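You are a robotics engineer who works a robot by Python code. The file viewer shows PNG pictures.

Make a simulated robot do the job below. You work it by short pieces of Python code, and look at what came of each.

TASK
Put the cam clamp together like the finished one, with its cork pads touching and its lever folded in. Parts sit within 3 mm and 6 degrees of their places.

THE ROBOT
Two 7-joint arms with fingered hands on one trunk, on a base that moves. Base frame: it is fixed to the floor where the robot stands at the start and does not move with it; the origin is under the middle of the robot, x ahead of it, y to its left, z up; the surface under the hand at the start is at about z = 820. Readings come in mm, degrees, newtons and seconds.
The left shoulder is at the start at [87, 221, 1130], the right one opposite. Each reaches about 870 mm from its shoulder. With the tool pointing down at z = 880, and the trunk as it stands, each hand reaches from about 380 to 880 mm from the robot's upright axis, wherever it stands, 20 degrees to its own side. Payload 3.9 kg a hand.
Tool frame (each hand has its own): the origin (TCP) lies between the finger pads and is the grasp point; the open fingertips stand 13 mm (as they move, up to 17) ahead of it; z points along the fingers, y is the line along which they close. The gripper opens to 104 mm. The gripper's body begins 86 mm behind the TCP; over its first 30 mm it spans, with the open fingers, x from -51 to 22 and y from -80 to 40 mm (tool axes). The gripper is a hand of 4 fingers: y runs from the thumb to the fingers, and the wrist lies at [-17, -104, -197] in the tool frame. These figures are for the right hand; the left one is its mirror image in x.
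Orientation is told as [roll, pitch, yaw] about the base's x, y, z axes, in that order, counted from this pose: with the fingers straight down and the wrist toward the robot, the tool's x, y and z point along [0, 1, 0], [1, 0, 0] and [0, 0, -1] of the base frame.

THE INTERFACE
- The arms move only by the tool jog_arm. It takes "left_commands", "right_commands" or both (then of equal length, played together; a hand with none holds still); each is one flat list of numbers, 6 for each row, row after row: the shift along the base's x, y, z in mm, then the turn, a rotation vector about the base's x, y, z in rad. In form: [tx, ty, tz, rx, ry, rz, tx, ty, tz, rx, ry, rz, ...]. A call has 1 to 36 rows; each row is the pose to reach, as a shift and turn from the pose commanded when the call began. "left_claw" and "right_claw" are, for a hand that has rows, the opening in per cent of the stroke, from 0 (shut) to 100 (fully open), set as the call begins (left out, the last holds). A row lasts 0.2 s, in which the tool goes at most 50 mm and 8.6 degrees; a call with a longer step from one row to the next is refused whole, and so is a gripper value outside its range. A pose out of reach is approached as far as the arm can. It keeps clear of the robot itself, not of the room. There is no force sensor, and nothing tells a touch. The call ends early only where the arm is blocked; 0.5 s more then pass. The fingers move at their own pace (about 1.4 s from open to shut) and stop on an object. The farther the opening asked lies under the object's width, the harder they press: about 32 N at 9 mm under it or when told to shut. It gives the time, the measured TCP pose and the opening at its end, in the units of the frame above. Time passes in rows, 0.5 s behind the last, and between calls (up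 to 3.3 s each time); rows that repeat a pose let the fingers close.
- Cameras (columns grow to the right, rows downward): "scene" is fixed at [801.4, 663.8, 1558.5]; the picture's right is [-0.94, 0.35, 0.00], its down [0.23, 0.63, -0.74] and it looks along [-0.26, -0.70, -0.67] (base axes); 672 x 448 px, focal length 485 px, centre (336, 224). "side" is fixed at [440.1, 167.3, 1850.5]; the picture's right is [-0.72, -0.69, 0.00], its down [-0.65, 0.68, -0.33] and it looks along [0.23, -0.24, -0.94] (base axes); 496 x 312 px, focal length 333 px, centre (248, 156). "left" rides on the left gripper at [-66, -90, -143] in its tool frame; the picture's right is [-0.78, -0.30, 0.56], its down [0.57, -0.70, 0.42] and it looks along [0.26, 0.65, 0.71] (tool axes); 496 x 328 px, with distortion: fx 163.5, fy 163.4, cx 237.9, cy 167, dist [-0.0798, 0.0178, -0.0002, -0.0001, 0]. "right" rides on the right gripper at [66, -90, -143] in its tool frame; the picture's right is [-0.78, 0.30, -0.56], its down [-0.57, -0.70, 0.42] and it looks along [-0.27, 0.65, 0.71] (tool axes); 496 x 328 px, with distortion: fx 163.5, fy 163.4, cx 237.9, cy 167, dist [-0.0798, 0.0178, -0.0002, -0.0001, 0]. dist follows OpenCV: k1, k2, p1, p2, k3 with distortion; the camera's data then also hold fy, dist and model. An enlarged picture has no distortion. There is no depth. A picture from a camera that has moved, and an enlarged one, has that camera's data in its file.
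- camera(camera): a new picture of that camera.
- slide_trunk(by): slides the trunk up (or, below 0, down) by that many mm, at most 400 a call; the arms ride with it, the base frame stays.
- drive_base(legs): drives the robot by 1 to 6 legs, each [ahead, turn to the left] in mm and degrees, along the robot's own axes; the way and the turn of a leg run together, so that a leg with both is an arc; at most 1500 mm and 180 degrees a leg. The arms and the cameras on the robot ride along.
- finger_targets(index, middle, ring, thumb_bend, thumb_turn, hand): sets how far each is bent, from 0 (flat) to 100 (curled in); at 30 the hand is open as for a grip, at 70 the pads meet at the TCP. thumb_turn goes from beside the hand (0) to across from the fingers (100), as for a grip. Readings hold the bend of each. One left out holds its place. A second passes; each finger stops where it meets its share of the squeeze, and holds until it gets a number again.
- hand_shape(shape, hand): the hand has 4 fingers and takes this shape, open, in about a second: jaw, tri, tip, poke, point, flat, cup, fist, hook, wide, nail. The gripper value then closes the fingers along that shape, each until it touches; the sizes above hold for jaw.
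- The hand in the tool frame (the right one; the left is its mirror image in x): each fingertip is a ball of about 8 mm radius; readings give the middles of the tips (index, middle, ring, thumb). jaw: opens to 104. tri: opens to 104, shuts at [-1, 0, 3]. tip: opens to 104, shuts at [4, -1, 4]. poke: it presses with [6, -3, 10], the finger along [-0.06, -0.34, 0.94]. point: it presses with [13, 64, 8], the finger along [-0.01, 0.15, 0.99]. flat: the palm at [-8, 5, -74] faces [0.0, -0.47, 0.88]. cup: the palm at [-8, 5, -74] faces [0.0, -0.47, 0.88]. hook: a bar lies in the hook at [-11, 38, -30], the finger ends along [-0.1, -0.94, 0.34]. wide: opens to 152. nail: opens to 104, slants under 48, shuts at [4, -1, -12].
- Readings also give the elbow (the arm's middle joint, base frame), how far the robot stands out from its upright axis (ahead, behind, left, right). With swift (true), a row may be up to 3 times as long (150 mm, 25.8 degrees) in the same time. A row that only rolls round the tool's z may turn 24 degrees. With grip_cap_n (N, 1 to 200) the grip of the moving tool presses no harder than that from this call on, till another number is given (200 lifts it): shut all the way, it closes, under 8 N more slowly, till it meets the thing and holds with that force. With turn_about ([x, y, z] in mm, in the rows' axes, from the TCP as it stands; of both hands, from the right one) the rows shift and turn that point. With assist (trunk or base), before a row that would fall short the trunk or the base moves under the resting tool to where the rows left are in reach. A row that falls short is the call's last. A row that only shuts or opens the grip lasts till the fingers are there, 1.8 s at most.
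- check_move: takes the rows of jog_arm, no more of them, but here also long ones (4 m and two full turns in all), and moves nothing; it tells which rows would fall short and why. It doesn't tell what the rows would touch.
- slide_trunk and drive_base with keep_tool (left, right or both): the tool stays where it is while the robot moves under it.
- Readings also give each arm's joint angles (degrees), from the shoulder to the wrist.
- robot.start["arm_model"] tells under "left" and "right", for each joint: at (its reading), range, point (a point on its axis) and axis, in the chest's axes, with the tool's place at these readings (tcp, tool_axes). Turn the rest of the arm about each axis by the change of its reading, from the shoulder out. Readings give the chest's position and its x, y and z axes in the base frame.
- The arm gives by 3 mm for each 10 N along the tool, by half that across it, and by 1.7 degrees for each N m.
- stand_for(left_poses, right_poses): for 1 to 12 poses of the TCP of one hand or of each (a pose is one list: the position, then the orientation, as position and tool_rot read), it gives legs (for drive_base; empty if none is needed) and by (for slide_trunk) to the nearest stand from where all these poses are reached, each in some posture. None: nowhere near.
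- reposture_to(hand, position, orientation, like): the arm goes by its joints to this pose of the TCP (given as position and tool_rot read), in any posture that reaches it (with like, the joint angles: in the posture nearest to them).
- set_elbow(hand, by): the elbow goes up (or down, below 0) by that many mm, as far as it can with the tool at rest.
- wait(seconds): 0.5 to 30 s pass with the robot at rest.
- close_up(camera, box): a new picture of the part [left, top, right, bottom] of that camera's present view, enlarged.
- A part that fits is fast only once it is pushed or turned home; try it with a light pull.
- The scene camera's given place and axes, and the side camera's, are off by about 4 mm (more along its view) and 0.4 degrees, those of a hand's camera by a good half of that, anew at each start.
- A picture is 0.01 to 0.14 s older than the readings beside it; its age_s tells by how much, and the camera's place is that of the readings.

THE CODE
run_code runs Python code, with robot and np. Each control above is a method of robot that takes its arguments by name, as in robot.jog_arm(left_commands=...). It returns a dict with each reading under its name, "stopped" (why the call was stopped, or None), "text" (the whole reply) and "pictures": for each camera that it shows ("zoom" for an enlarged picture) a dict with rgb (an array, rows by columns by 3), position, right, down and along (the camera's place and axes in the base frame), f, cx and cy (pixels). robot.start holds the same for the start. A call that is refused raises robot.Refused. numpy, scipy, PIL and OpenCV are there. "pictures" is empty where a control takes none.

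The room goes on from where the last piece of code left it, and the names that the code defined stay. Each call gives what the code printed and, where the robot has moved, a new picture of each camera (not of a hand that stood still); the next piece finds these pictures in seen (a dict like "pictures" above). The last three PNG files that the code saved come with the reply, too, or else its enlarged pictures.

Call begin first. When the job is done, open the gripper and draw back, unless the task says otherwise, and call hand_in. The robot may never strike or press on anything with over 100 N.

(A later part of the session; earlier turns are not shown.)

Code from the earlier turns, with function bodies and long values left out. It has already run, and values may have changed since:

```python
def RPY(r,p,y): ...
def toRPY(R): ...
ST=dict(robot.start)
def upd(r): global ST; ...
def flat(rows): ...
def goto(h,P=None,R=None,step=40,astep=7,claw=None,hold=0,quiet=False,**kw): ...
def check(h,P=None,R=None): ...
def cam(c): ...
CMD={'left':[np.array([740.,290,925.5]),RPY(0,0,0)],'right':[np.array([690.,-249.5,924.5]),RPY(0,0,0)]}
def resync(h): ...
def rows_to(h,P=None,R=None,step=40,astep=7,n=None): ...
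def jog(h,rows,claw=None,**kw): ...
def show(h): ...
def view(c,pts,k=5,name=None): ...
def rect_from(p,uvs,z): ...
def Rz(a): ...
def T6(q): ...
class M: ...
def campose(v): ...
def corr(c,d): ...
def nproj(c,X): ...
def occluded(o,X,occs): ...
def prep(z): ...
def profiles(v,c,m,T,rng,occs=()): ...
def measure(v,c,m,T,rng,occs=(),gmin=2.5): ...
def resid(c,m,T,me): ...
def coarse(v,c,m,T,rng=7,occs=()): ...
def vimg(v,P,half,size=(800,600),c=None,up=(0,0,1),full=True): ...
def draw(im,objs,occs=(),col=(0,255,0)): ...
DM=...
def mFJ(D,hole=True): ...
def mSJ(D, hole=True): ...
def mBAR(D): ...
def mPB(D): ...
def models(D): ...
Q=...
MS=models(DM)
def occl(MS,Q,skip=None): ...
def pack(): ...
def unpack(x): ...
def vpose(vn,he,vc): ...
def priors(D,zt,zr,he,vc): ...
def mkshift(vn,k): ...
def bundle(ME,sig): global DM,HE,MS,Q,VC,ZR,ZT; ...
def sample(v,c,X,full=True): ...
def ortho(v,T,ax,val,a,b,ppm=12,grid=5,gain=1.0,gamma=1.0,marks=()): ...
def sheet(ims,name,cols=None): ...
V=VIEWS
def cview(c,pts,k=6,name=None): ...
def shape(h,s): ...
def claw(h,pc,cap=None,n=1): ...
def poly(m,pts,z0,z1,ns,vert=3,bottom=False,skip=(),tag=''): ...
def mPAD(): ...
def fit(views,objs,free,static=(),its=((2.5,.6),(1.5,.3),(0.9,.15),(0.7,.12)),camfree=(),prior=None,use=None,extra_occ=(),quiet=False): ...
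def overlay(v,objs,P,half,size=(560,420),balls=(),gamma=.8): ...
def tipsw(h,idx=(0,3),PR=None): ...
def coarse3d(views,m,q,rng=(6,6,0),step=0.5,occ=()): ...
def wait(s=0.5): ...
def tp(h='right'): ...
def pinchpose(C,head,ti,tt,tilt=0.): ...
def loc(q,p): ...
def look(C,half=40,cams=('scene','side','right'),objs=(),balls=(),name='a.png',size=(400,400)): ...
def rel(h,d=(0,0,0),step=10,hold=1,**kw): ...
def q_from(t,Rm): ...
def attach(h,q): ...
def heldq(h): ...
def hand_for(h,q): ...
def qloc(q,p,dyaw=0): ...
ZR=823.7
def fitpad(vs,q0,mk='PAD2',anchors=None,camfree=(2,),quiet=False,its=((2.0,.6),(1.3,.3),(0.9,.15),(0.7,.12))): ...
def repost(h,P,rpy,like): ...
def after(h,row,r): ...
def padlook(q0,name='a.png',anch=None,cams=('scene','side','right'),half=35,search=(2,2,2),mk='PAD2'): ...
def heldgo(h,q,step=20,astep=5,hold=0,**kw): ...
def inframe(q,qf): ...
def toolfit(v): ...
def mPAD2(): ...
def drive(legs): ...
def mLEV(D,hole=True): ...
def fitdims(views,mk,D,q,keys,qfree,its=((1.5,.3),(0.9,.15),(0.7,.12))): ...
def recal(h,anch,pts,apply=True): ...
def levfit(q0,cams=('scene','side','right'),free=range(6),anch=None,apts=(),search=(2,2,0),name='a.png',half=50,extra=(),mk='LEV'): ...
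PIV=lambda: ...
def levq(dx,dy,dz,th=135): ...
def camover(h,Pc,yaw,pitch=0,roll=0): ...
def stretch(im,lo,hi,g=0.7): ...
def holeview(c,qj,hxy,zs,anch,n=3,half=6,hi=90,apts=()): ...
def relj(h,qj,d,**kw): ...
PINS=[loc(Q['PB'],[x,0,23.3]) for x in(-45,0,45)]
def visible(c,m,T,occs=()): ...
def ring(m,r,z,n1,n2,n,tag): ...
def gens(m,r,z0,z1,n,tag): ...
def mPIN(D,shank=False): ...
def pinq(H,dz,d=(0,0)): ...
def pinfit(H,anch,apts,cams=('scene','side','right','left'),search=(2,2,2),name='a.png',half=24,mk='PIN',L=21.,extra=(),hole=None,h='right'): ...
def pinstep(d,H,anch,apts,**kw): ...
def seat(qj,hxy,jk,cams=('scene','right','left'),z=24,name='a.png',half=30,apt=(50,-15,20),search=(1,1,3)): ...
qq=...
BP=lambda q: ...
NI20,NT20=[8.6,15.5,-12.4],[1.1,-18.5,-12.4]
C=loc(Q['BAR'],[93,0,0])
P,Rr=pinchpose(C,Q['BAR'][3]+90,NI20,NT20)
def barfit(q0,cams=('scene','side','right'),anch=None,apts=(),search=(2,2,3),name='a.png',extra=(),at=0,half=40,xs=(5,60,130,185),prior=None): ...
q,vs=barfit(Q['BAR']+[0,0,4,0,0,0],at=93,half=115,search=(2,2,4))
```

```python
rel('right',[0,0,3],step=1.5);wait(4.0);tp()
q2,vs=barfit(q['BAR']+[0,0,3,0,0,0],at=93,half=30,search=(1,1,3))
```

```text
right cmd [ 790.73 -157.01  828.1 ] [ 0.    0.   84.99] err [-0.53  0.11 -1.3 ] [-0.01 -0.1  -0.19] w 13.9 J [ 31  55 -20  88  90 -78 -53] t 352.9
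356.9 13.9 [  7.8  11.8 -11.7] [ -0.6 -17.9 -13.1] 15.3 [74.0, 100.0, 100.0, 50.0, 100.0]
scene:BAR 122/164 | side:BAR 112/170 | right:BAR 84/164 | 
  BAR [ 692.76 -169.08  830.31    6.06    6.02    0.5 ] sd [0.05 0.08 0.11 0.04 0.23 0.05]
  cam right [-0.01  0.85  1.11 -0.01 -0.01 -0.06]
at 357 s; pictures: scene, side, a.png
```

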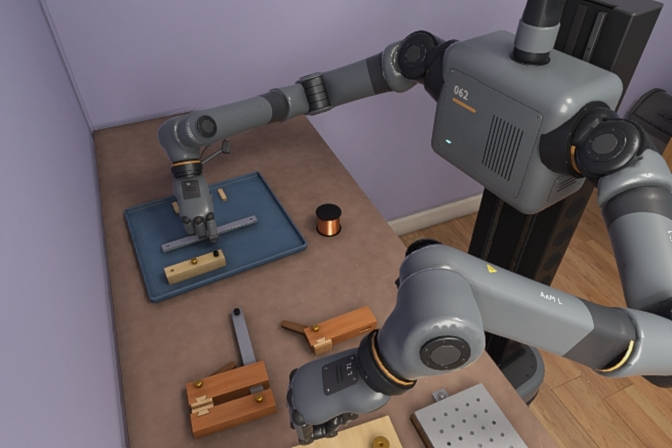

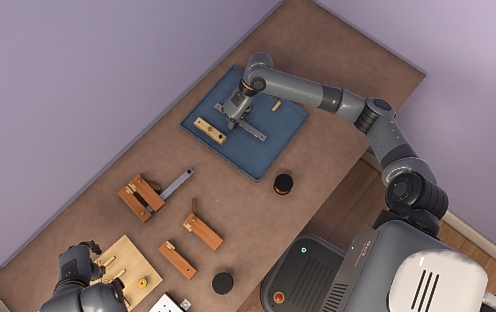

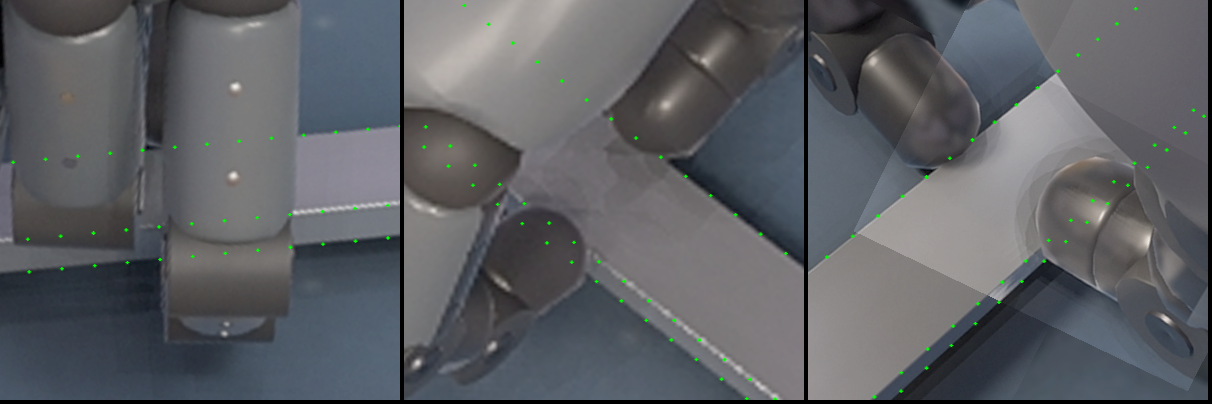

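```python
attach('right',q2['BAR'])
def barat(c,yaw,z): q=np.array([0,0,z,yaw,0,0.]);q[:2]=np.array(c)-(Rz(yaw)@[93,0,0])[:2];return q
def barq(qj,ytip,dx=0,dz=0): return qloc(qj,[dx,ytip-11,9+dz],-90)
heldgo('right',barat([786,-159],6,866),step=6,astep=1.5);tp()
heldgo('right',barat([705,-115],-35,866),step=10,astep=3);tp()
heldgo('right',barat([660,-25],-86,862),step=10,astep=3);tp()
tq=barq(Q['SJ'],-50,0,25);P,Rr=hand_for('right',tq);print(P,toRPY(Rr));check('right',P,Rr)
```

```text
right cmd [ 791.53 -156.96  864.49] [-1.66  5.81 84.84] err [ 1.57  0.46 -0.09] [-0.08  0.07 -0.24] w 13.9 J [ 35  57 -21  92  87 -82 -47] t 358.7
358.7 13.9 [  7.8  11.8 -11.7] [  1.4 -17.8 -13.9] 14.8 [74.0, 100.0, 100.0, 50.0, 100.0]
right cmd [ 710.51 -117.09  864.49] [-1.66  5.81 43.84] err [-0.31  0.29  0.01] [-0.02 -0.18 -0.02] w 13.9 J [ 16  62 -20 125  57 -73  15] t 362.0
362.0 13.9 [  7.8  11.8 -11.7] [  1.4 -17.8 -13.9] 14.8 [74.0, 100.0, 100.0, 50.0, 100.0]
right cmd [661.85 -30.6  860.49] [-1.66  5.81 -7.16] err [-0.35 -0.8   0.71] [-0.14  0.    0.08] w 13.9 J [  26   41  -41  129   20 -107   76] t 366.0
366.0 13.9 [  7.8  11.8 -11.7] [ -0.4 -18.4 -12.5] 15.7 [74.0, 100.0, 100.0, 50.0, 100.0]
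[580.76  33.22 852.25] [-1.66  5.81 -7.56]
every row is in reach
right fingertips at the last pose, as now bent (base frame): [[595.0, 40.0, 863.0], [584.0, 24.0, 910.0], [579.0, 5.0, 917.0], [565.0, 36.0, 867.0]]
at 366 s; pictures: scene, right, side
```

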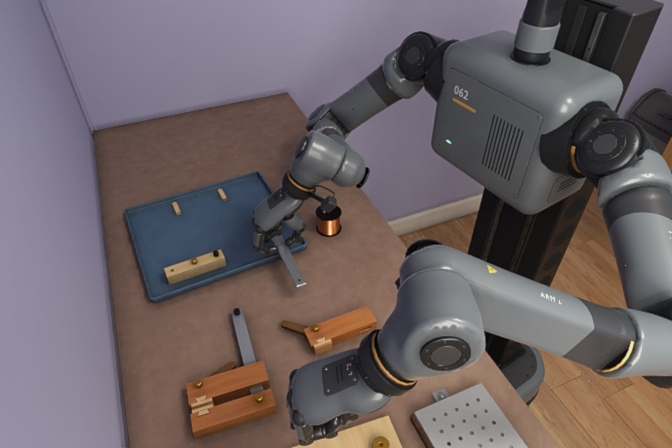

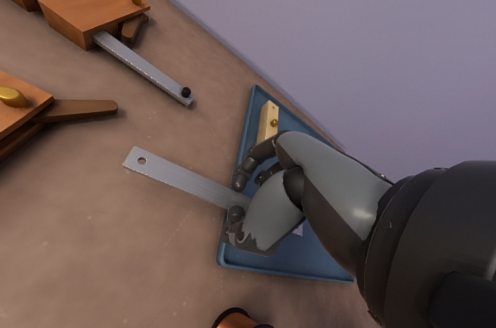

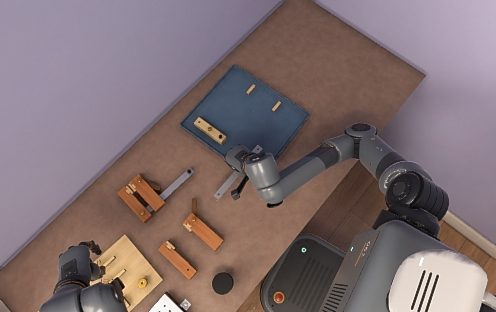

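```python
def checkpath(h,poses):
    rows=[];save_=[x.copy() for x in CMD[h]]
    for P,Rr in poses: rows.append(rows_to(h,P,Rr,n=1)[0])
    r=robot.check_move(**{h+'_commands':flat(rows)});print(r['text']);return 'every row' in r['text']
checkpath('right',[hand_for('right',barq(Q['SJ'],y,0,dz)) for y,dz in((-50,25),(-50,0),(-20,0),(20,0),(60,0),(100,0))])
print(ST['right_elbow'],ST['chest position'])
```

```text
every row is in reach
right fingertips at the last pose, as now bent (base frame): [[586.0, 190.0, 838.0], [574.0, 173.0, 885.0], [569.0, 155.0, 892.0], [555.0, 186.0, 842.0]]
[452.1, -327.3, 937.0] [147.9, -0.4, 1127.0]
at 366 s; pictures: scene, side
```

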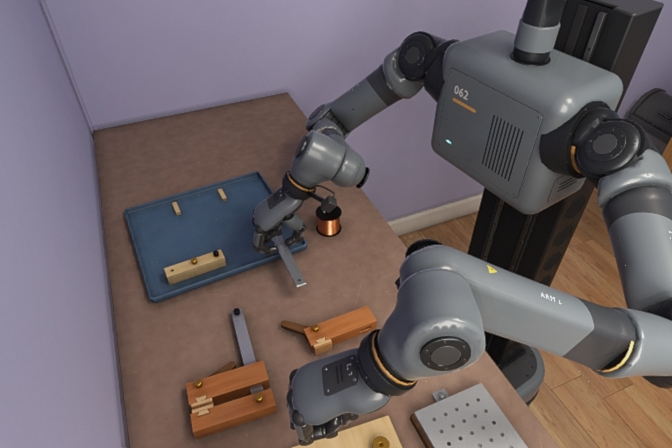

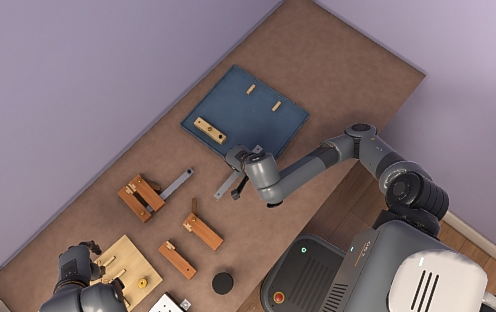

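```python
r=upd(robot.set_elbow(hand='right',by=70));show('right');print(ST['right_elbow']);tp()
heldgo('right',barq(Q['SJ'],-52,0,22),step=8,astep=3);tp();print(ST['right_elbow'])
heldgo('right',barq(Q['SJ'],-48,0,4),step=4,hold=1);tp();print(ST['right_elbow'])
AN={'SJ':[MS['SJ'],Q['SJ']]};AP=[loc(Q['SJ'],[10,-19,20]),loc(Q['SJ'],[70,-19,20])]
def tiprep(qb,qj):
    e=inframe(qb,qj);print('tip in jaw frame',T6(qj)[1].T@(loc(qb,[-11,0,0])-np.array(qj[:3]))-[0,0,9],'yaw',round(e[3]+90,2),'roll',round(e[4],2),'pitch',round(e[5],2))
q,vs=barfit(heldq('right'),anch=AN,apts=AP,search=(3,3,3),xs=(5,60),half=45);tiprep(q['BAR'],Q['SJ'])
```

```text
right cmd [661.85 -30.6  860.49] [-1.66  5.81 -7.16] err [-0.35 -0.7   0.61] [-0.24  0.02  0.09] w 13.9 J [  36   54  -51  131   31 -101   88] t 366.9
[480.2, -361.5, 999.2]
366.9 13.9 [  7.8  11.8 -11.7] [ -0.4 -18.4 -12.5] 15.7 [74.0, 100.0, 100.0, 50.0, 100.0]
right cmd [580.89  31.22 849.25] [-1.66  5.81 -7.56] err [-0.29  1.58 -0.55] [ 0.13 -0.23  0.14] w 13.9 J [  39   42  -63  135   23 -112   99] t 369.9
369.9 13.9 [  7.8  11.8 -11.7] [ -0.4 -18.4 -12.5] 15.7 [74.0, 100.0, 100.0, 50.0, 100.0]
[488.2, -305.0, 964.1]
right cmd [580.64  35.21 831.25] [-1.66  5.81 -7.56] err [1.36 0.39 0.65] [ 0.13 -0.23  0.14] w 13.9 J [  38   41  -65  133   21 -110  100] t 371.3
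371.3 13.9 [  7.8  11.8 -11.7] [ -0.4 -18.4 -12.5] 15.7 [74.0, 100.0, 100.0, 50.0, 100.0]
[487.8, -306.0, 961.5]
scene:BAR 94/164 | scene:SJ 118/145 | side:BAR 91/164 | side:SJ 82/100 | right:BAR 70/91 | right:SJ 80/102 | 
  BAR [573.79 134.7  829.82 -86.62   1.48  -2.39] sd [0.06 0.06 0.1  0.03 0.41 0.08]
  cam right [ 0.64 -0.44 -0.08 -0.13 -0.02 -0.16]
tip in jaw frame [  0.92 -47.     0.6 ] yaw -0.22 roll 1.48 pitch -2.39
at 371 s; pictures: scene, right, side, a.png
```

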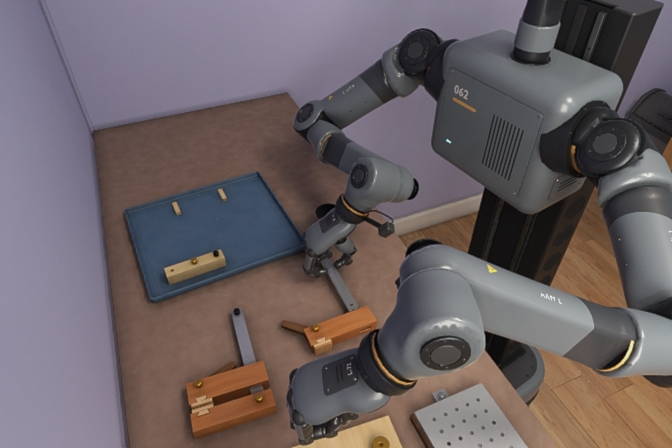

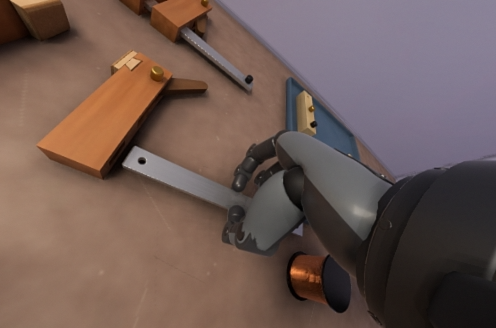

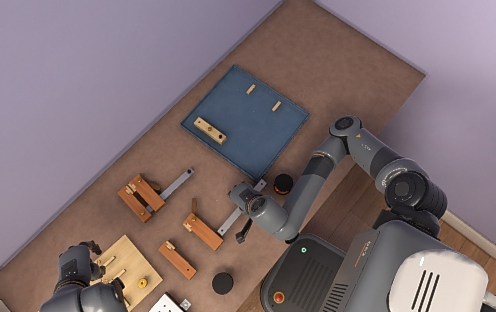

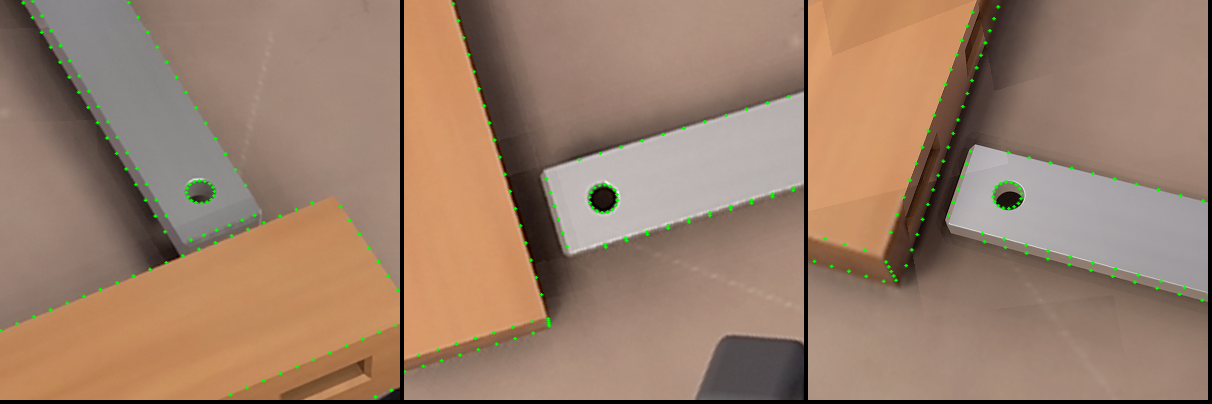

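```python
attach('right',q['BAR'])
heldgo('right',barq(Q['SJ'],-43,0,0.2),step=2,astep=1,hold=1);tp()
q,vs=barfit(heldq('right'),anch=AN,apts=AP,search=(1.5,1.5,2),xs=(5,60),half=30);tiprep(q['BAR'],Q['SJ'])
wait(3)
q,vs=barfit(q['BAR'],anch=AN,apts=AP,search=None,xs=(5,60),half=30);tiprep(q['BAR'],Q['SJ'])
```

```text
right cmd [579.88  39.19 826.2 ] [ 0.43  7.72 -7.09] err [-1.28 -0.59 -0.4 ] [-0.04 -0.11 -0.21] w 13.9 J [  37   42  -64  133   22 -108  100] t 372.4
372.4 13.9 [  7.8  11.8 -11.7] [ -0.4 -18.4 -12.5] 15.7 [74.0, 100.0, 100.0, 50.0, 100.0]
scene:BAR 90/158 | scene:SJ 116/145 | side:BAR 79/164 | side:SJ 83/100 | right:BAR 70/90 | right:SJ 87/108 | 
  BAR [572.32 138.31 828.65 -86.58  -0.05  -0.14] sd [0.06 0.06 0.11 0.03 0.42 0.08]
  cam right [ 0.73  0.79 -0.18 -0.05 -0.1  -0.21]
tip in jaw frame [ -0.33 -43.3   -0.13] yaw -0.19 roll -0.05 pitch -0.14
scene:BAR 91/158 | scene:SJ 118/145 | side:BAR 81/164 | side:SJ 82/100 | right:BAR 72/91 | right:SJ 87/107 | 
  BAR [572.36 138.15 828.31 -86.59  -0.01  -0.17] sd [0.06 0.06 0.11 0.02 0.43 0.08]
  cam right [ 0.75  0.78 -0.23 -0.07 -0.11 -0.2 ]
tip in jaw frame [ -0.29 -43.46  -0.48] yaw -0.19 roll -0.01 pitch -0.17
at 375 s; pictures: scene, right, side, a.png
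```

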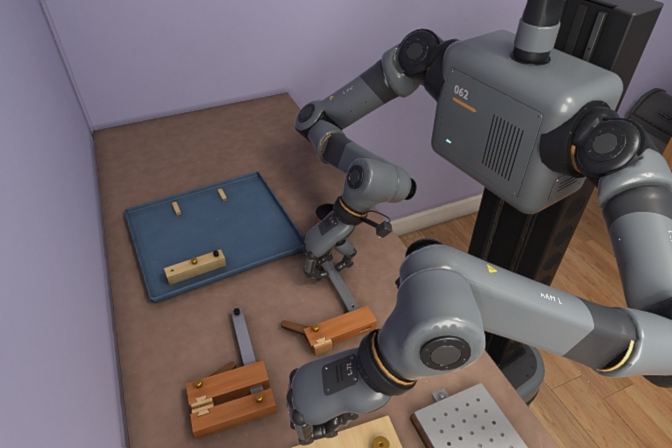

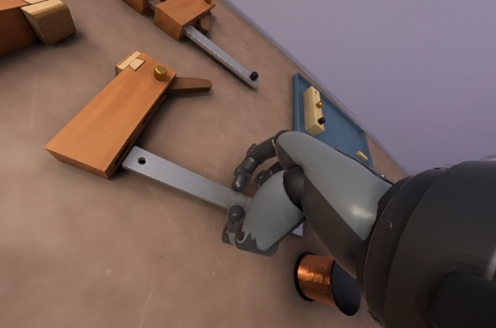

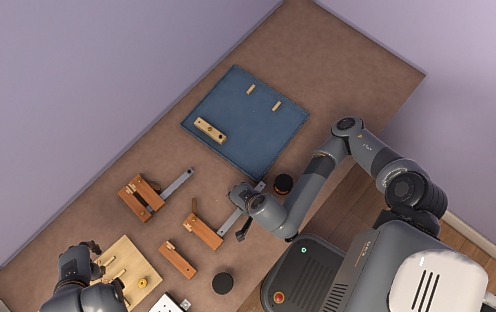

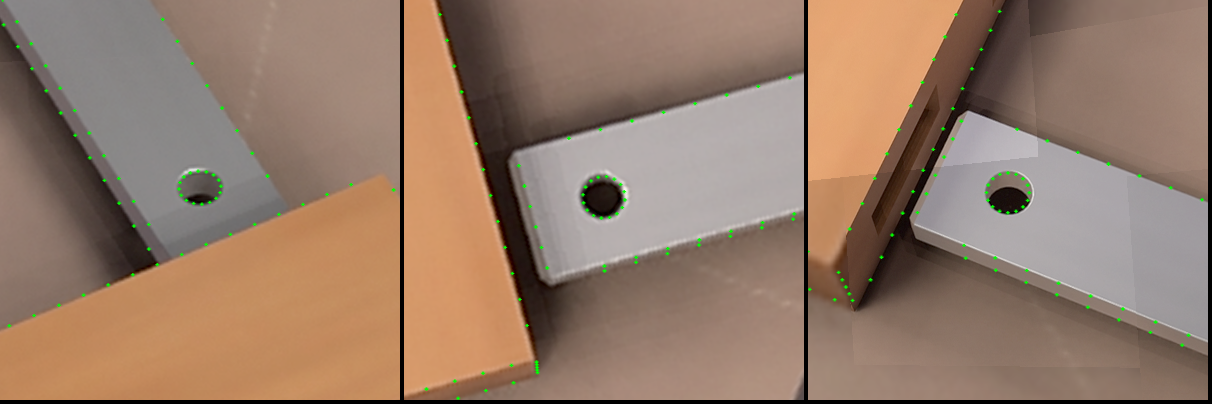

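```python
attach('right',q['BAR'])
def barstep(qj,y,jk='SJ',dx=0,dz=0.15,step=2.0,rot=False,xs=(60,130),**kw):
    tq=barq(qj,y,dx,dz)
    if rot: heldgo('right',tq,step=step,astep=0.7,hold=1,quiet=True)
    else: rel('right',loc(tq,[93,0,0])-loc(heldq('right'),[93,0,0]),step=step,hold=1,quiet=True)
    an={'SJ':[MS['SJ'],Q['SJ']],'FJ':[MS['FJ'],Q['FJ']]}
    q,vs=barfit(heldq('right'),anch=an,apts=[loc(Q['SJ'],[10,-19,20]),loc(Q['SJ'],[70,-19,20]),loc(Q['FJ'],[20,0,20])],search=None,xs=xs,extra={'SJ':[0,1,3],'FJ':[0,1,3]},**kw)
    tiprep(q['BAR'],q[jk]);mv={k:(q[k]-np.r_[Q[k],0,0][:6])[[0,1,3]] for k in('SJ','FJ')};print('moved',mv,'slip',q['BAR'][:3]-heldq('right')[:3],ST['right_grip_width'])
    Q['SJ']=q['SJ'];Q['FJ']=q['FJ'];return q,mv
for y in (-32,-15,5):
    q,mv=barstep(Q['SJ'],y,xs=(30,70),half=50,at=20)
    if np.abs(mv['SJ']).max()>0.8: break
```

```text
scene:BAR 76/145 | scene:SJ 119/145 | scene:FJ 16/145 | side:BAR 76/158 | side:SJ 79/100 | side:FJ 118/130 | right:BAR 72/90 | right:SJ 75/99 | right:FJ 18/34 | 
  BAR [572.06 149.35 828.5  -86.25  -0.05  -0.38] sd [0.06 0.08 0.14 0.03 0.44 0.1 ]
  SJ [569.29 192.67 819.76   3.53   0.     0.  ] sd [0.05 0.04 0.04]
  FJ [565.68 281.09 819.72   3.32   0.     0.  ] sd [0.06 0.05 0.05]
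  cam right [ 0.31  0.78  0.55 -0.09  0.14 -0.11]
tip in jaw frame [  0.05 -32.41  -0.33] yaw 0.22 roll -0.05 pitch -0.38
moved {'SJ': array([ 0.03,  0.15, -0.07]), 'FJ': array([-0.08, -0.06,  0.07])} slip [-0.22 -0.27 -0.13] 13.9
scene:BAR 60/127 | scene:SJ 119/145 | scene:FJ 18/145 | side:BAR 51/133 | side:SJ 78/100 | side:FJ 118/130 | right:BAR 55/65 | right:SJ 57/84 | right:FJ 26/29 | 
  BAR [570.53 166.48 828.49 -86.47  -0.09  -0.43] sd [0.07 0.12 0.21 0.03 0.49 0.15]
  SJ [569.29 192.67 819.76   3.52   0.     0.  ] sd [0.05 0.04 0.04]
  FJ [565.68 281.1  819.72   3.3    0.     0.  ] sd [0.06 0.04 0.05]
  cam right [-1.06  0.08  0.48 -0.05  0.11 -0.2 ]
tip in jaw frame [ -0.37 -15.22  -0.35] yaw 0.01 roll -0.09 pitch -0.43
moved {'SJ': array([-0.01, -0.  , -0.01]), 'FJ': array([ 0.  ,  0.01, -0.02])} slip [-0.56 -0.25 -0.14] 13.9
scene:BAR 56/129 | scene:SJ 119/145 | scene:FJ 14/145 | side:BAR 40/127 | side:SJ 84/100 | side:FJ 118/130 | right:BAR 48/60 | right:SJ 68/92 | right:FJ 26/26 | 
  BAR [570.03 186.74 828.87 -86.59   0.23  -0.58] sd [0.09 0.09 0.16 0.04 0.59 0.12]
  SJ [569.7  194.94 819.76   2.68   0.     0.  ] sd [0.04 0.04 0.04]
  FJ [565.68 281.1  819.72   3.29   0.     0.  ] sd [0.05 0.04 0.05]
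  cam right [ 0.18 -0.13 -0.07 -0.05  0.   -0.05]
tip in jaw frame [-0.19  2.79  0.  ] yaw 0.73 roll 0.23 pitch -0.58
moved {'SJ': array([ 0.41,  2.26, -0.84]), 'FJ': array([-0.01, -0.  , -0.01])} slip [0.2  0.04 0.25] 13.9
at 382 s; pictures: scene, right, side, a.png
```

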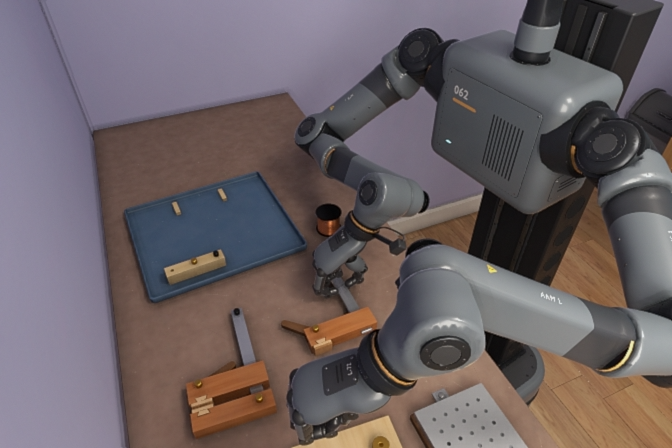

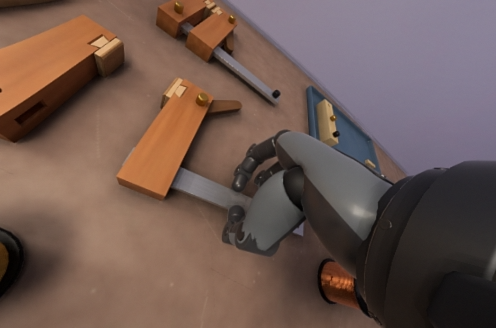

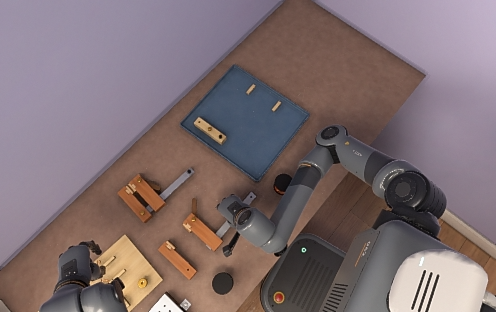

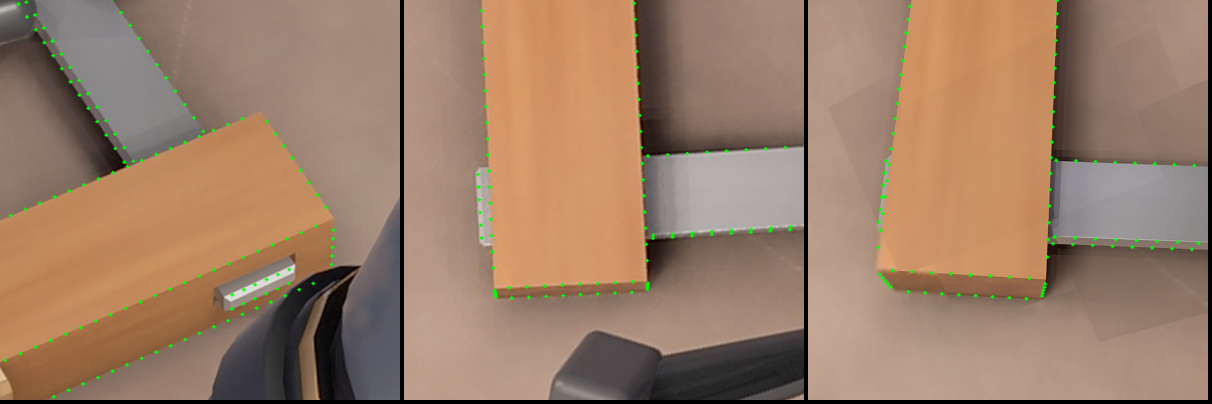

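```python
goto('left',[590,520,980],RPY(0,0,-55))
q,mv=barstep(Q['SJ'],22,xs=(10,70),half=60,at=20,dz=0.0)
```

```text
left cmd [590. 520. 980.] [  0.   0. -55.] err [-0.4  0.1  2.2] [ 0.01 -0.36 -0.2 ] w 25.3 J [ 28  72  -2  90 105 -92 -51] t 383.4
scene:BAR 69/144 | scene:SJ 114/140 | scene:FJ 139/145 | side:BAR 60/143 | side:SJ 84/100 | side:FJ 116/130 | right:BAR 50/72 | right:SJ 77/93 | right:FJ 42/42 | 
  BAR [568.67 205.22 828.76 -86.99  -0.31   0.13] sd [0.07 0.06 0.12 0.03 0.6  0.1 ]
  SJ [569.35 197.44 819.76   2.32   0.     0.  ] sd [0.04 0.04 0.04]
  FJ [565.74 281.15 819.72   3.25   0.     0.  ] sd [0.04 0.03 0.04]
  cam right [-0.61  0.65  1.3  -0.05  0.13 -0.06]
tip in jaw frame [-0.49 18.8   0.02] yaw 0.69 roll -0.31 pitch 0.13
moved {'SJ': array([-0.35,  2.5 , -0.36]), 'FJ': array([ 0.06,  0.05, -0.05])} slip [ 0.67 -0.64  0.28] 13.9
at 386 s; pictures: scene, right, left, side, a.png
```

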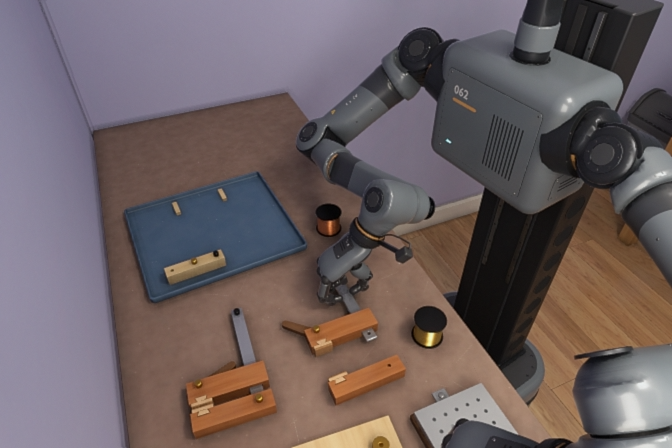

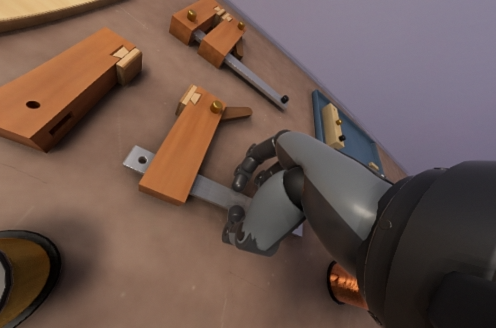

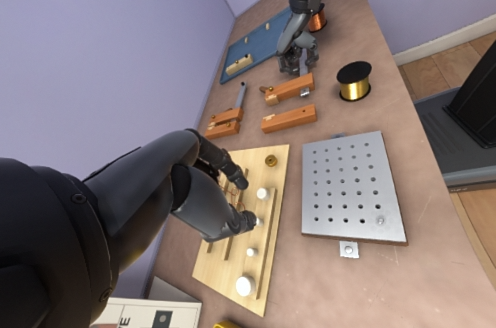

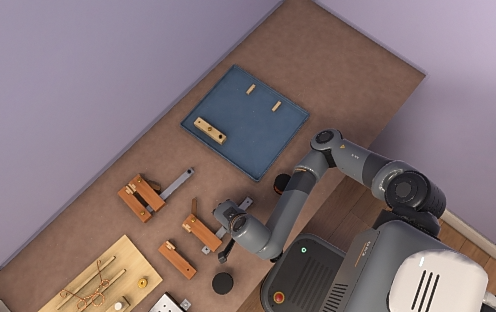

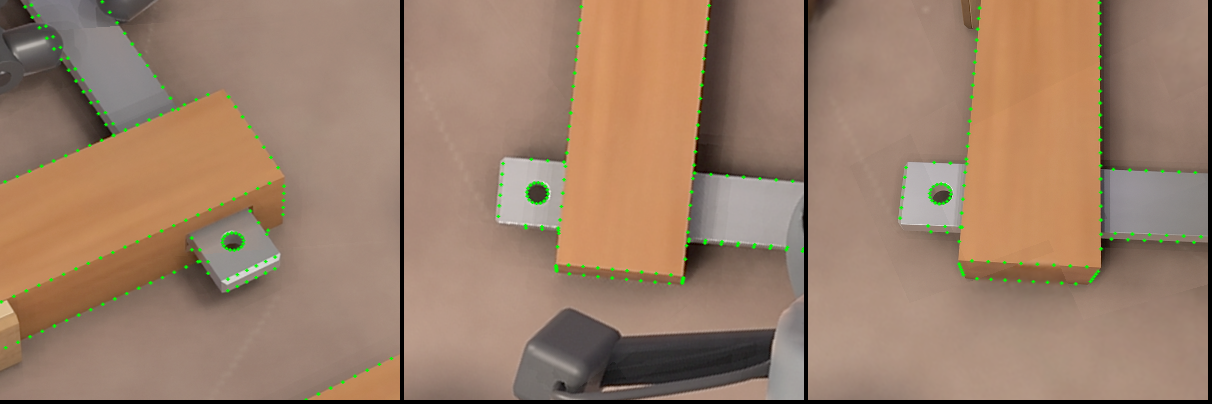

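```python
attach('right',q['BAR'])
q,mv=barstep(Q['FJ'],-40,jk='FJ',xs=(10,70),half=60,at=20,dz=0.0)
attach('right',q['BAR'])
```

```text
scene:BAR 64/144 | scene:SJ 29/140 | scene:FJ 139/145 | side:BAR 73/142 | side:SJ 39/100 | side:FJ 118/130 | right:BAR 51/75 | right:SJ 20/102 | right:FJ 54/54 | 
  BAR [569.81 230.84 828.34 -86.81  -0.75  -0.33] sd [0.07 0.05 0.11 0.02 0.62 0.1 ]
  SJ [572.3  198.54 819.76   0.91   0.     0.  ] sd [0.06 0.14 0.11]
  FJ [565.75 281.15 819.72   3.25   0.     0.  ] sd [0.04 0.03 0.03]
  cam right [ 1.08  0.16  0.15 -0.    0.11 -0.07]
tip in jaw frame [  1.22 -39.46  -0.44] yaw -0.05 roll -0.75 pitch -0.33
moved {'SJ': array([ 2.95,  1.1 , -1.41]), 'FJ': array([ 0.01, -0.  ,  0.  ])} slip [ 0.81  0.58 -0.58] 13.9
at 389 s; pictures: scene, right, side, a.png
```

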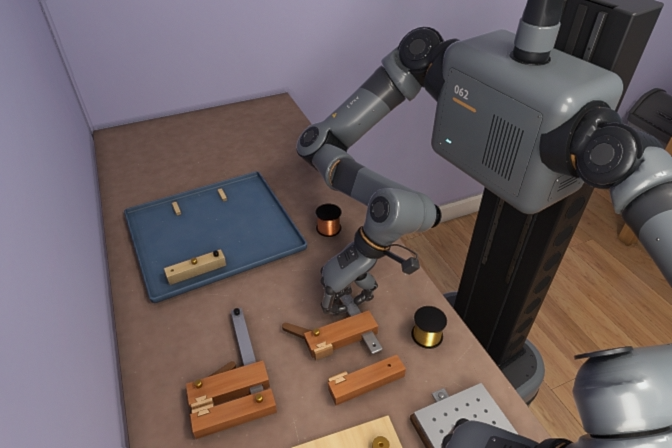

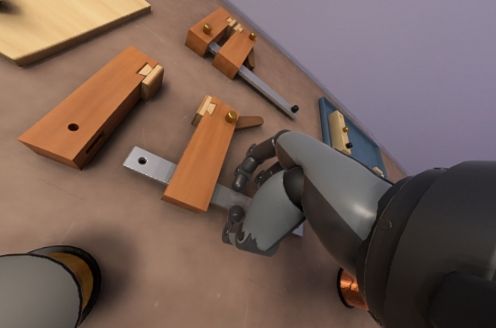

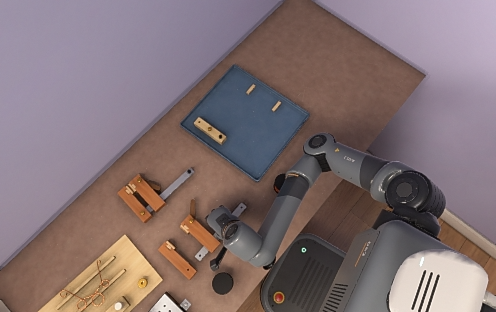

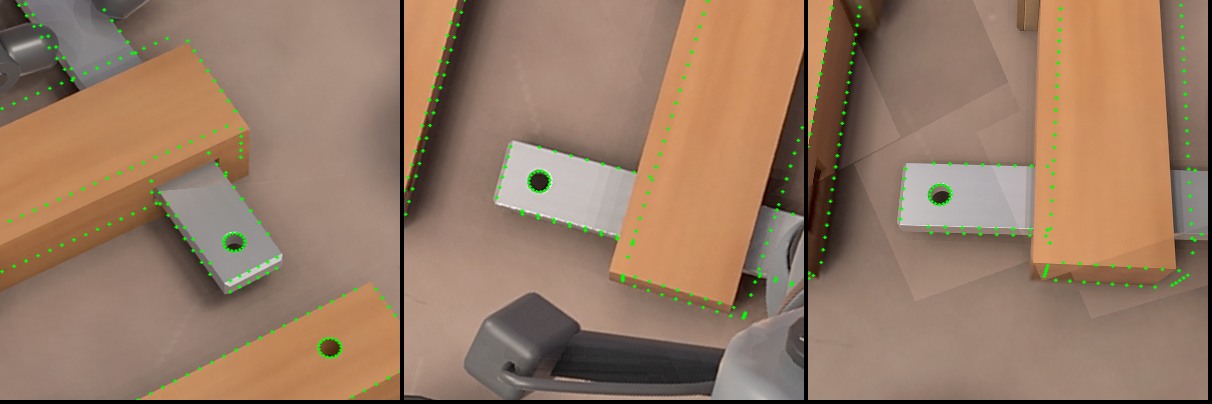

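```python
def track(keys,rng=(2,30,0),cams=('scene','side')):
    pts={k:[loc(Q[k],[15,-10,20]),loc(Q[k],[80,-10,20])] for k in keys}
    vs=[cview(c,sum(pts.values(),[])) for c in cams]
    for k in keys:
        best=None
        q0=coarse3d(vs,MS[k],Q[k],rng if k=='SJ' else (3,6,0))
        Q[k]=fit(vs,{k:[MS[k],q0]},{k:[0,1,3]},its=((4,1.),(2.5,.6),(1.5,.3),(0.9,.15),(0.7,.12)))[k]
    return vs
Q['SJ']=np.array([570.5,203,819.76,2.3,0,0]);track(['SJ'])
def barstep(qj,y,jk='SJ',dx=0,dz=0.15,step=2.0,xs=(60,130),**kw):
    tq=barq(qj,y,dx,dz)
    rel('right',loc(tq,[-11,0,0])-loc(heldq('right'),[-11,0,0]),step=step,hold=1,quiet=True)
    old={k:Q[k].copy() for k in('SJ','FJ')};track(['SJ','FJ'])
    an={'SJ':[MS['SJ'],Q['SJ']],'FJ':[MS['FJ'],Q['FJ']]}
    q,vs=barfit(heldq('right'),anch=an,apts=[loc(Q['SJ'],[10,-19,20]),loc(Q['FJ'],[20,0,20])],search=None,xs=xs,**kw)
    tiprep(q['BAR'],Q[jk]);mv={k:(Q[k]-old[k])[[0,1,3]] for k in old};print('moved',mv,'slip',q['BAR'][:3]-heldq('right')[:3],ST['right_grip_width'])
    return q,mv
q,mv=barstep(Q['FJ'],-17,jk='FJ',xs=(10,70),half=50,at=10,dz=0.1)
```

```text
scene:SJ 114/145 | side:SJ 83/100 | 
  SJ [571.66 203.3  819.76   2.5    0.     0.  ] sd [0.05 0.05 0.05]
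scene:SJ 109/145 | side:SJ 78/100 | 
  SJ [570.63 215.35 819.76   0.35   0.     0.  ] sd [0.05 0.05 0.05]
scene:FJ 139/145 | side:FJ 111/130 | 
  FJ [565.75 281.12 819.72   3.29   0.     0.  ] sd [0.04 0.03 0.04]
scene:BAR 58/132 | scene:SJ 111/140 | scene:FJ 139/145 | side:BAR 75/143 | side:SJ 72/94 | side:FJ 111/130 | right:BAR 53/69 | right:SJ 53/53 | right:FJ 72/74 | 
  BAR [569.64 252.91 828.05 -88.95  -0.83  -0.82] sd [0.07 0.05 0.11 0.03 0.61 0.11]
  cam right [-0.96 -0.98  0.06 -0.06  0.05  0.03]
tip in jaw frame [  2.69 -17.39  -0.83] yaw -2.24 roll -0.83 pitch -0.82
moved {'SJ': array([-1.03, 12.05, -2.14]), 'FJ': array([ 0.01, -0.03,  0.04])} slip [ 2.32 -0.28 -0.83] 13.9
at 392 s; pictures: scene, right, side, a.png
```

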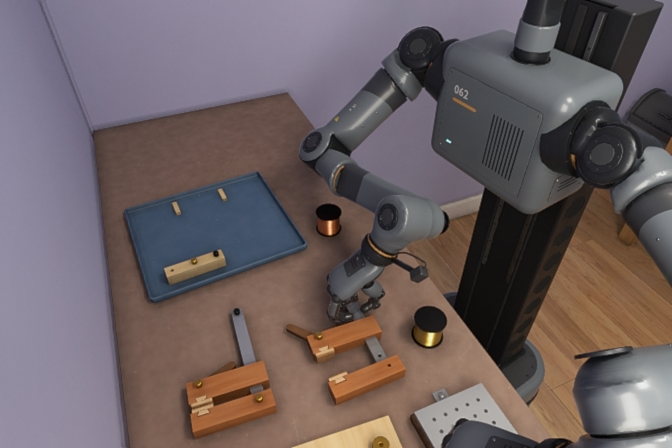

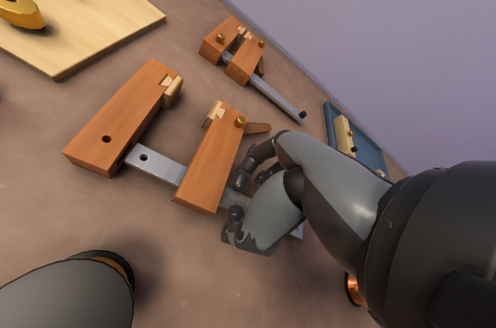

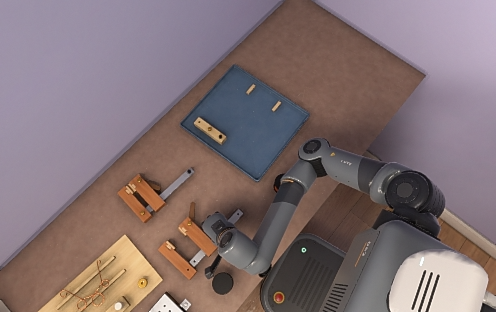

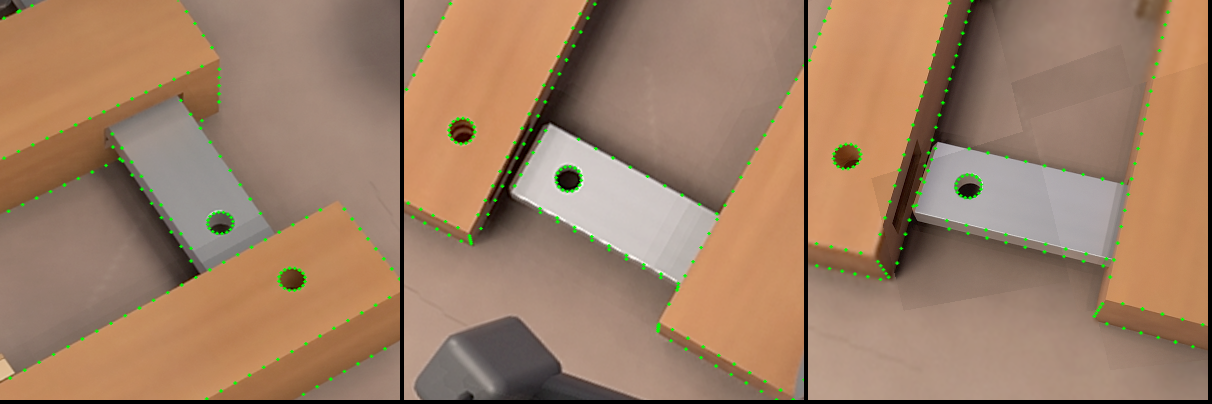

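```python
def barlook(xs=(10,70),jk='FJ',**kw):
    old={k:Q[k].copy() for k in('SJ','FJ')};track(['SJ','FJ'])
    an={'SJ':[MS['SJ'],Q['SJ']],'FJ':[MS['FJ'],Q['FJ']]}
    q,vs=barfit(heldq('right'),anch=an,apts=[loc(Q['SJ'],[10,-19,20]),loc(Q['FJ'],[20,0,20])],search=None,xs=xs,**kw)
    tiprep(q['BAR'],Q[jk]);mv={k:(Q[k]-old[k])[[0,1,3]] for k in old};print('moved',mv,'slip',q['BAR'][:3]-heldq('right')[:3],ST['right_grip_width'])
    return q,mv
attach('right',q['BAR'])
heldgo('right',barq(Q['FJ'],-16.5,-0.3,0.1),step=1,astep=0.6,hold=1)
q,mv=barlook(half=40,at=0)
```

```text
right cmd [574.62 155.27 826.46] [ 1.37  7.01 -4.73] err [-0.12 -0.17 -0.06] [-0.28 -0.09 -0.04] w 13.9 J [  48   22  -69  116   23 -109  103] t 392.8
scene:SJ 114/145 | side:SJ 78/100 | 
  SJ [569.84 216.55 819.76   2.3    0.     0.  ] sd [0.05 0.05 0.05]
scene:FJ 139/145 | side:FJ 105/130 | 
  FJ [565.75 281.13 819.72   3.27   0.     0.  ] sd [0.04 0.03 0.04]
scene:BAR 61/130 | scene:SJ 117/140 | scene:FJ 139/145 | side:BAR 66/140 | side:SJ 73/95 | side:FJ 109/130 | right:BAR 53/69 | right:SJ 48/56 | right:FJ 68/69 | 
  BAR [567.47 254.78 828.63 -86.92  -0.32  -0.01] sd [0.07 0.06 0.11 0.03 0.61 0.11]
  cam right [-1.48 -0.83  0.8  -0.07  0.08 -0.04]
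tip in jaw frame [  0.26 -15.4   -0.1 ] yaw -0.19 roll -0.32 pitch -0.01
moved {'SJ': array([-0.79,  1.2 ,  1.94]), 'FJ': array([-0.01,  0.01, -0.02])} slip [ 0.44  1.14 -0.19] 13.9
at 393 s; pictures: scene, side, a.png
```

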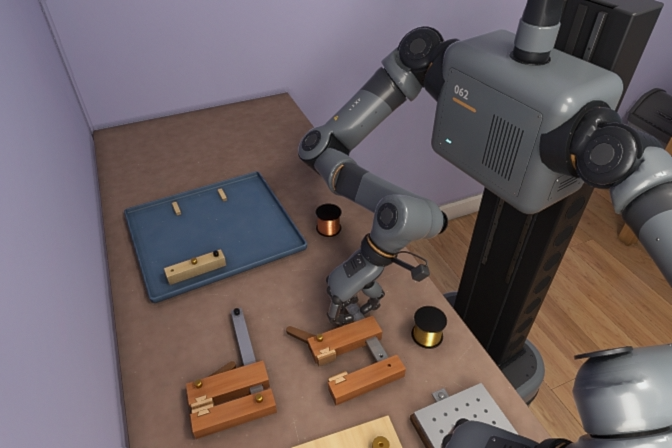

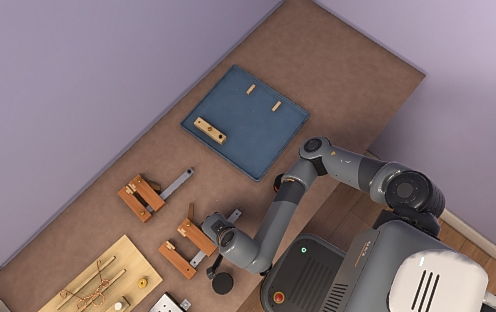

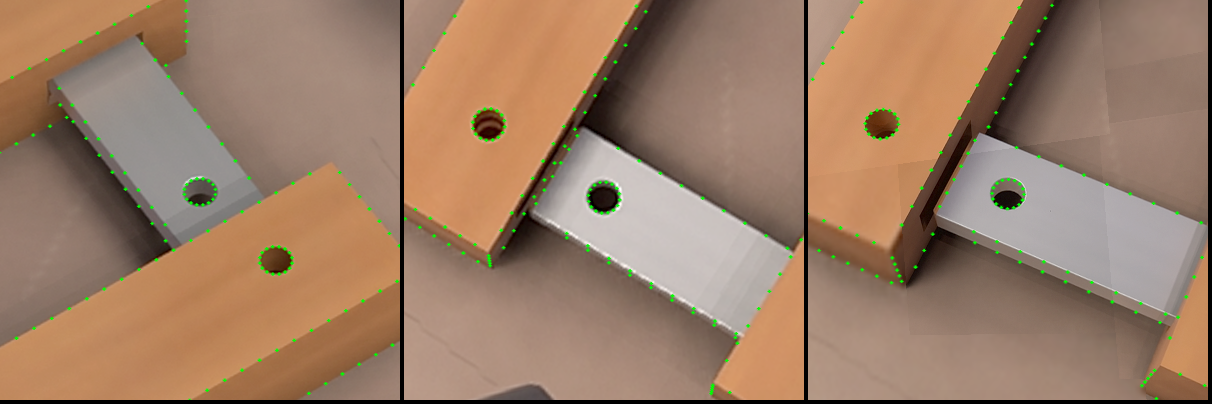

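```python
attach('right',q['BAR'])
for d in (8,9):
    relj('right',Q['FJ'],[-0.2,d,0.05],step=1.5,quiet=True)
    q,mv=barlook(half=55,at=25,xs=(30,70))
    attach('right',q['BAR'])
    if np.abs(mv['FJ'][:2]).max()>3: break
```

```text
scene:SJ 116/145 | side:SJ 70/100 | 
  SJ [567.96 218.15 819.76   4.02   0.     0.  ] sd [0.04 0.05 0.05]
scene:FJ 144/145 | side:FJ 115/130 | 
  FJ [564.46 285.35 819.72   0.47   0.     0.  ] sd [0.04 0.03 0.03]
scene:BAR 61/129 | scene:SJ 113/140 | scene:FJ 144/145 | side:BAR 64/134 | side:SJ 66/96 | side:FJ 110/125 | right:BAR 45/61 | right:SJ 62/65 | right:FJ 63/64 | 
  BAR [564.11 262.46 828.97 -85.37  -0.12   0.29] sd [0.07 0.08 0.11 0.03 0.58 0.1 ]
  cam right [-0.25  0.06  0.62  0.04  0.09 -0.12]
tip in jaw frame [ -1.33 -11.91   0.31] yaw 4.16 roll -0.12 pitch 0.29
moved {'SJ': array([-1.88,  1.6 ,  1.72]), 'FJ': array([-1.29,  4.22, -2.81])} slip [-2.7 -0.3  0.3] 13.7
at 394 s; pictures: scene, right, side, a.png
```

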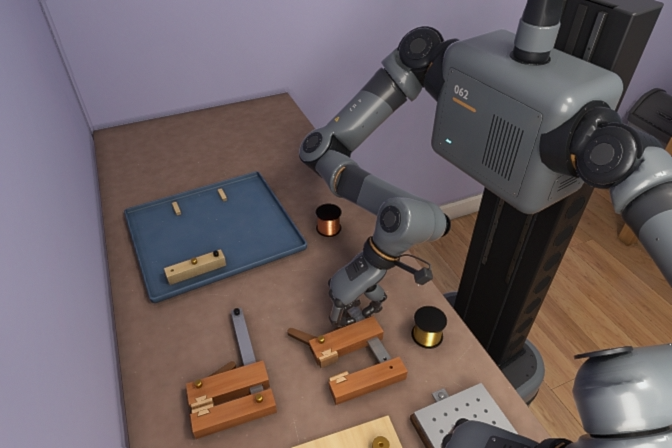

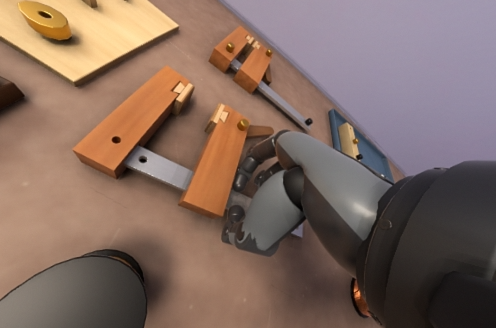

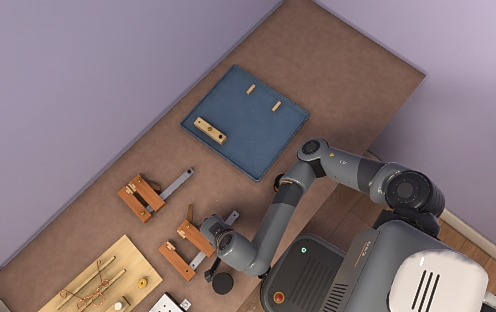

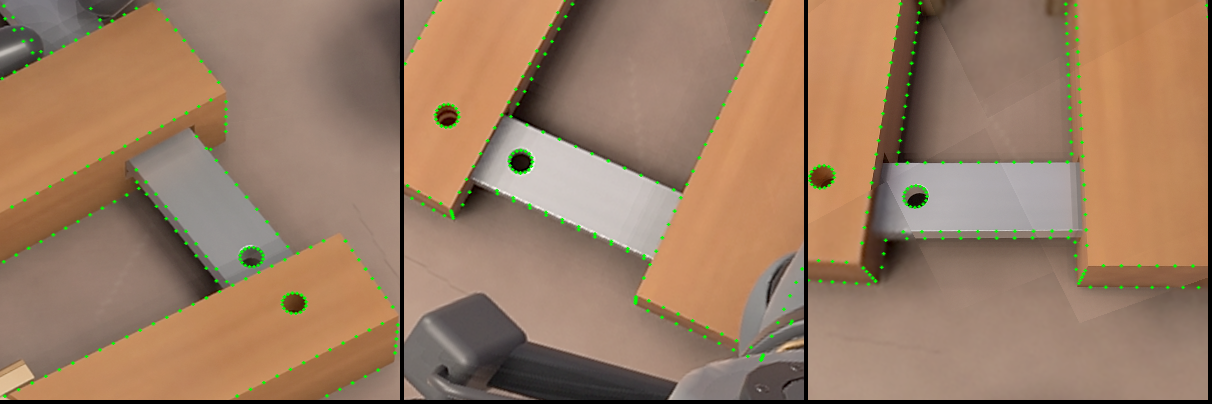

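```python
relj('right',Q['SJ'],[0,-4,0],step=1.5,quiet=True)
q,mv=barlook(half=55,at=25,xs=(10,70));attach('right',q['BAR']);Q['BAR']=q['BAR']
shape('left','tri');jog('left',[[0]*6],claw=38);wait(1.0);print(ST['left_grip_width'],ST['left_fingertips'])
GF=loc(Q['FJ'],[44,2,15.0]);RF=RPY(0,0,Q['FJ'][3]-90);PF=GF-RF@[0.9,-0.6,3.9];print(GF,PF)
checkpath('left',[(PF+[0,0,90],RF),(PF,RF),(PF+[0,-35,0],RF)])
print(inframe(Q['SJ'],Q['FJ']))
```

```text
scene:SJ 112/145 | side:SJ 81/100 | 
  SJ [567.4  217.33 819.76   4.56   0.     0.  ] sd [0.04 0.05 0.05]
scene:FJ 144/145 | side:FJ 109/130 | 
  FJ [564.44 285.51 819.72   0.37   0.     0.  ] sd [0.03 0.03 0.04]
scene:BAR 59/130 | scene:SJ 114/140 | scene:FJ 144/145 | side:BAR 65/140 | side:SJ 78/96 | side:FJ 113/130 | right:BAR 54/69 | right:SJ 60/64 | right:FJ 68/71 | 
  BAR [563.45 257.95 828.44 -84.77  -0.37  -0.24] sd [0.07 0.05 0.11 0.02 0.57 0.09]
  cam right [-0.28  0.26 -0.79 -0.07  0.11  0.01]
tip in jaw frame [ -2.1  -16.58  -0.33] yaw 4.86 roll -0.37 pitch -0.24
moved {'SJ': array([-0.56, -0.82,  0.55]), 'FJ': array([-0.02,  0.16, -0.1 ])} slip [-0.94 -0.51 -0.54] 13.7
38.6 [[-8.9, 28.4, 3.8], [10.8, 26.8, 4.1], [30.0, -7.4, -53.9], [0.3, -29.1, 2.9]]
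[608.43 287.79 834.72] [607.54 287.18 838.62]
every row is in reach
left fingertips at the last pose, as now bent (base frame): [[599.0, 224.0, 835.0], [619.0, 225.0, 835.0], [637.0, 259.0, 893.0], [607.0, 281.0, 836.0]]
[  2.51 -68.19   0.04   4.2    0.     0.  ]
at 399 s; pictures: scene, right, left, side, a.png
```

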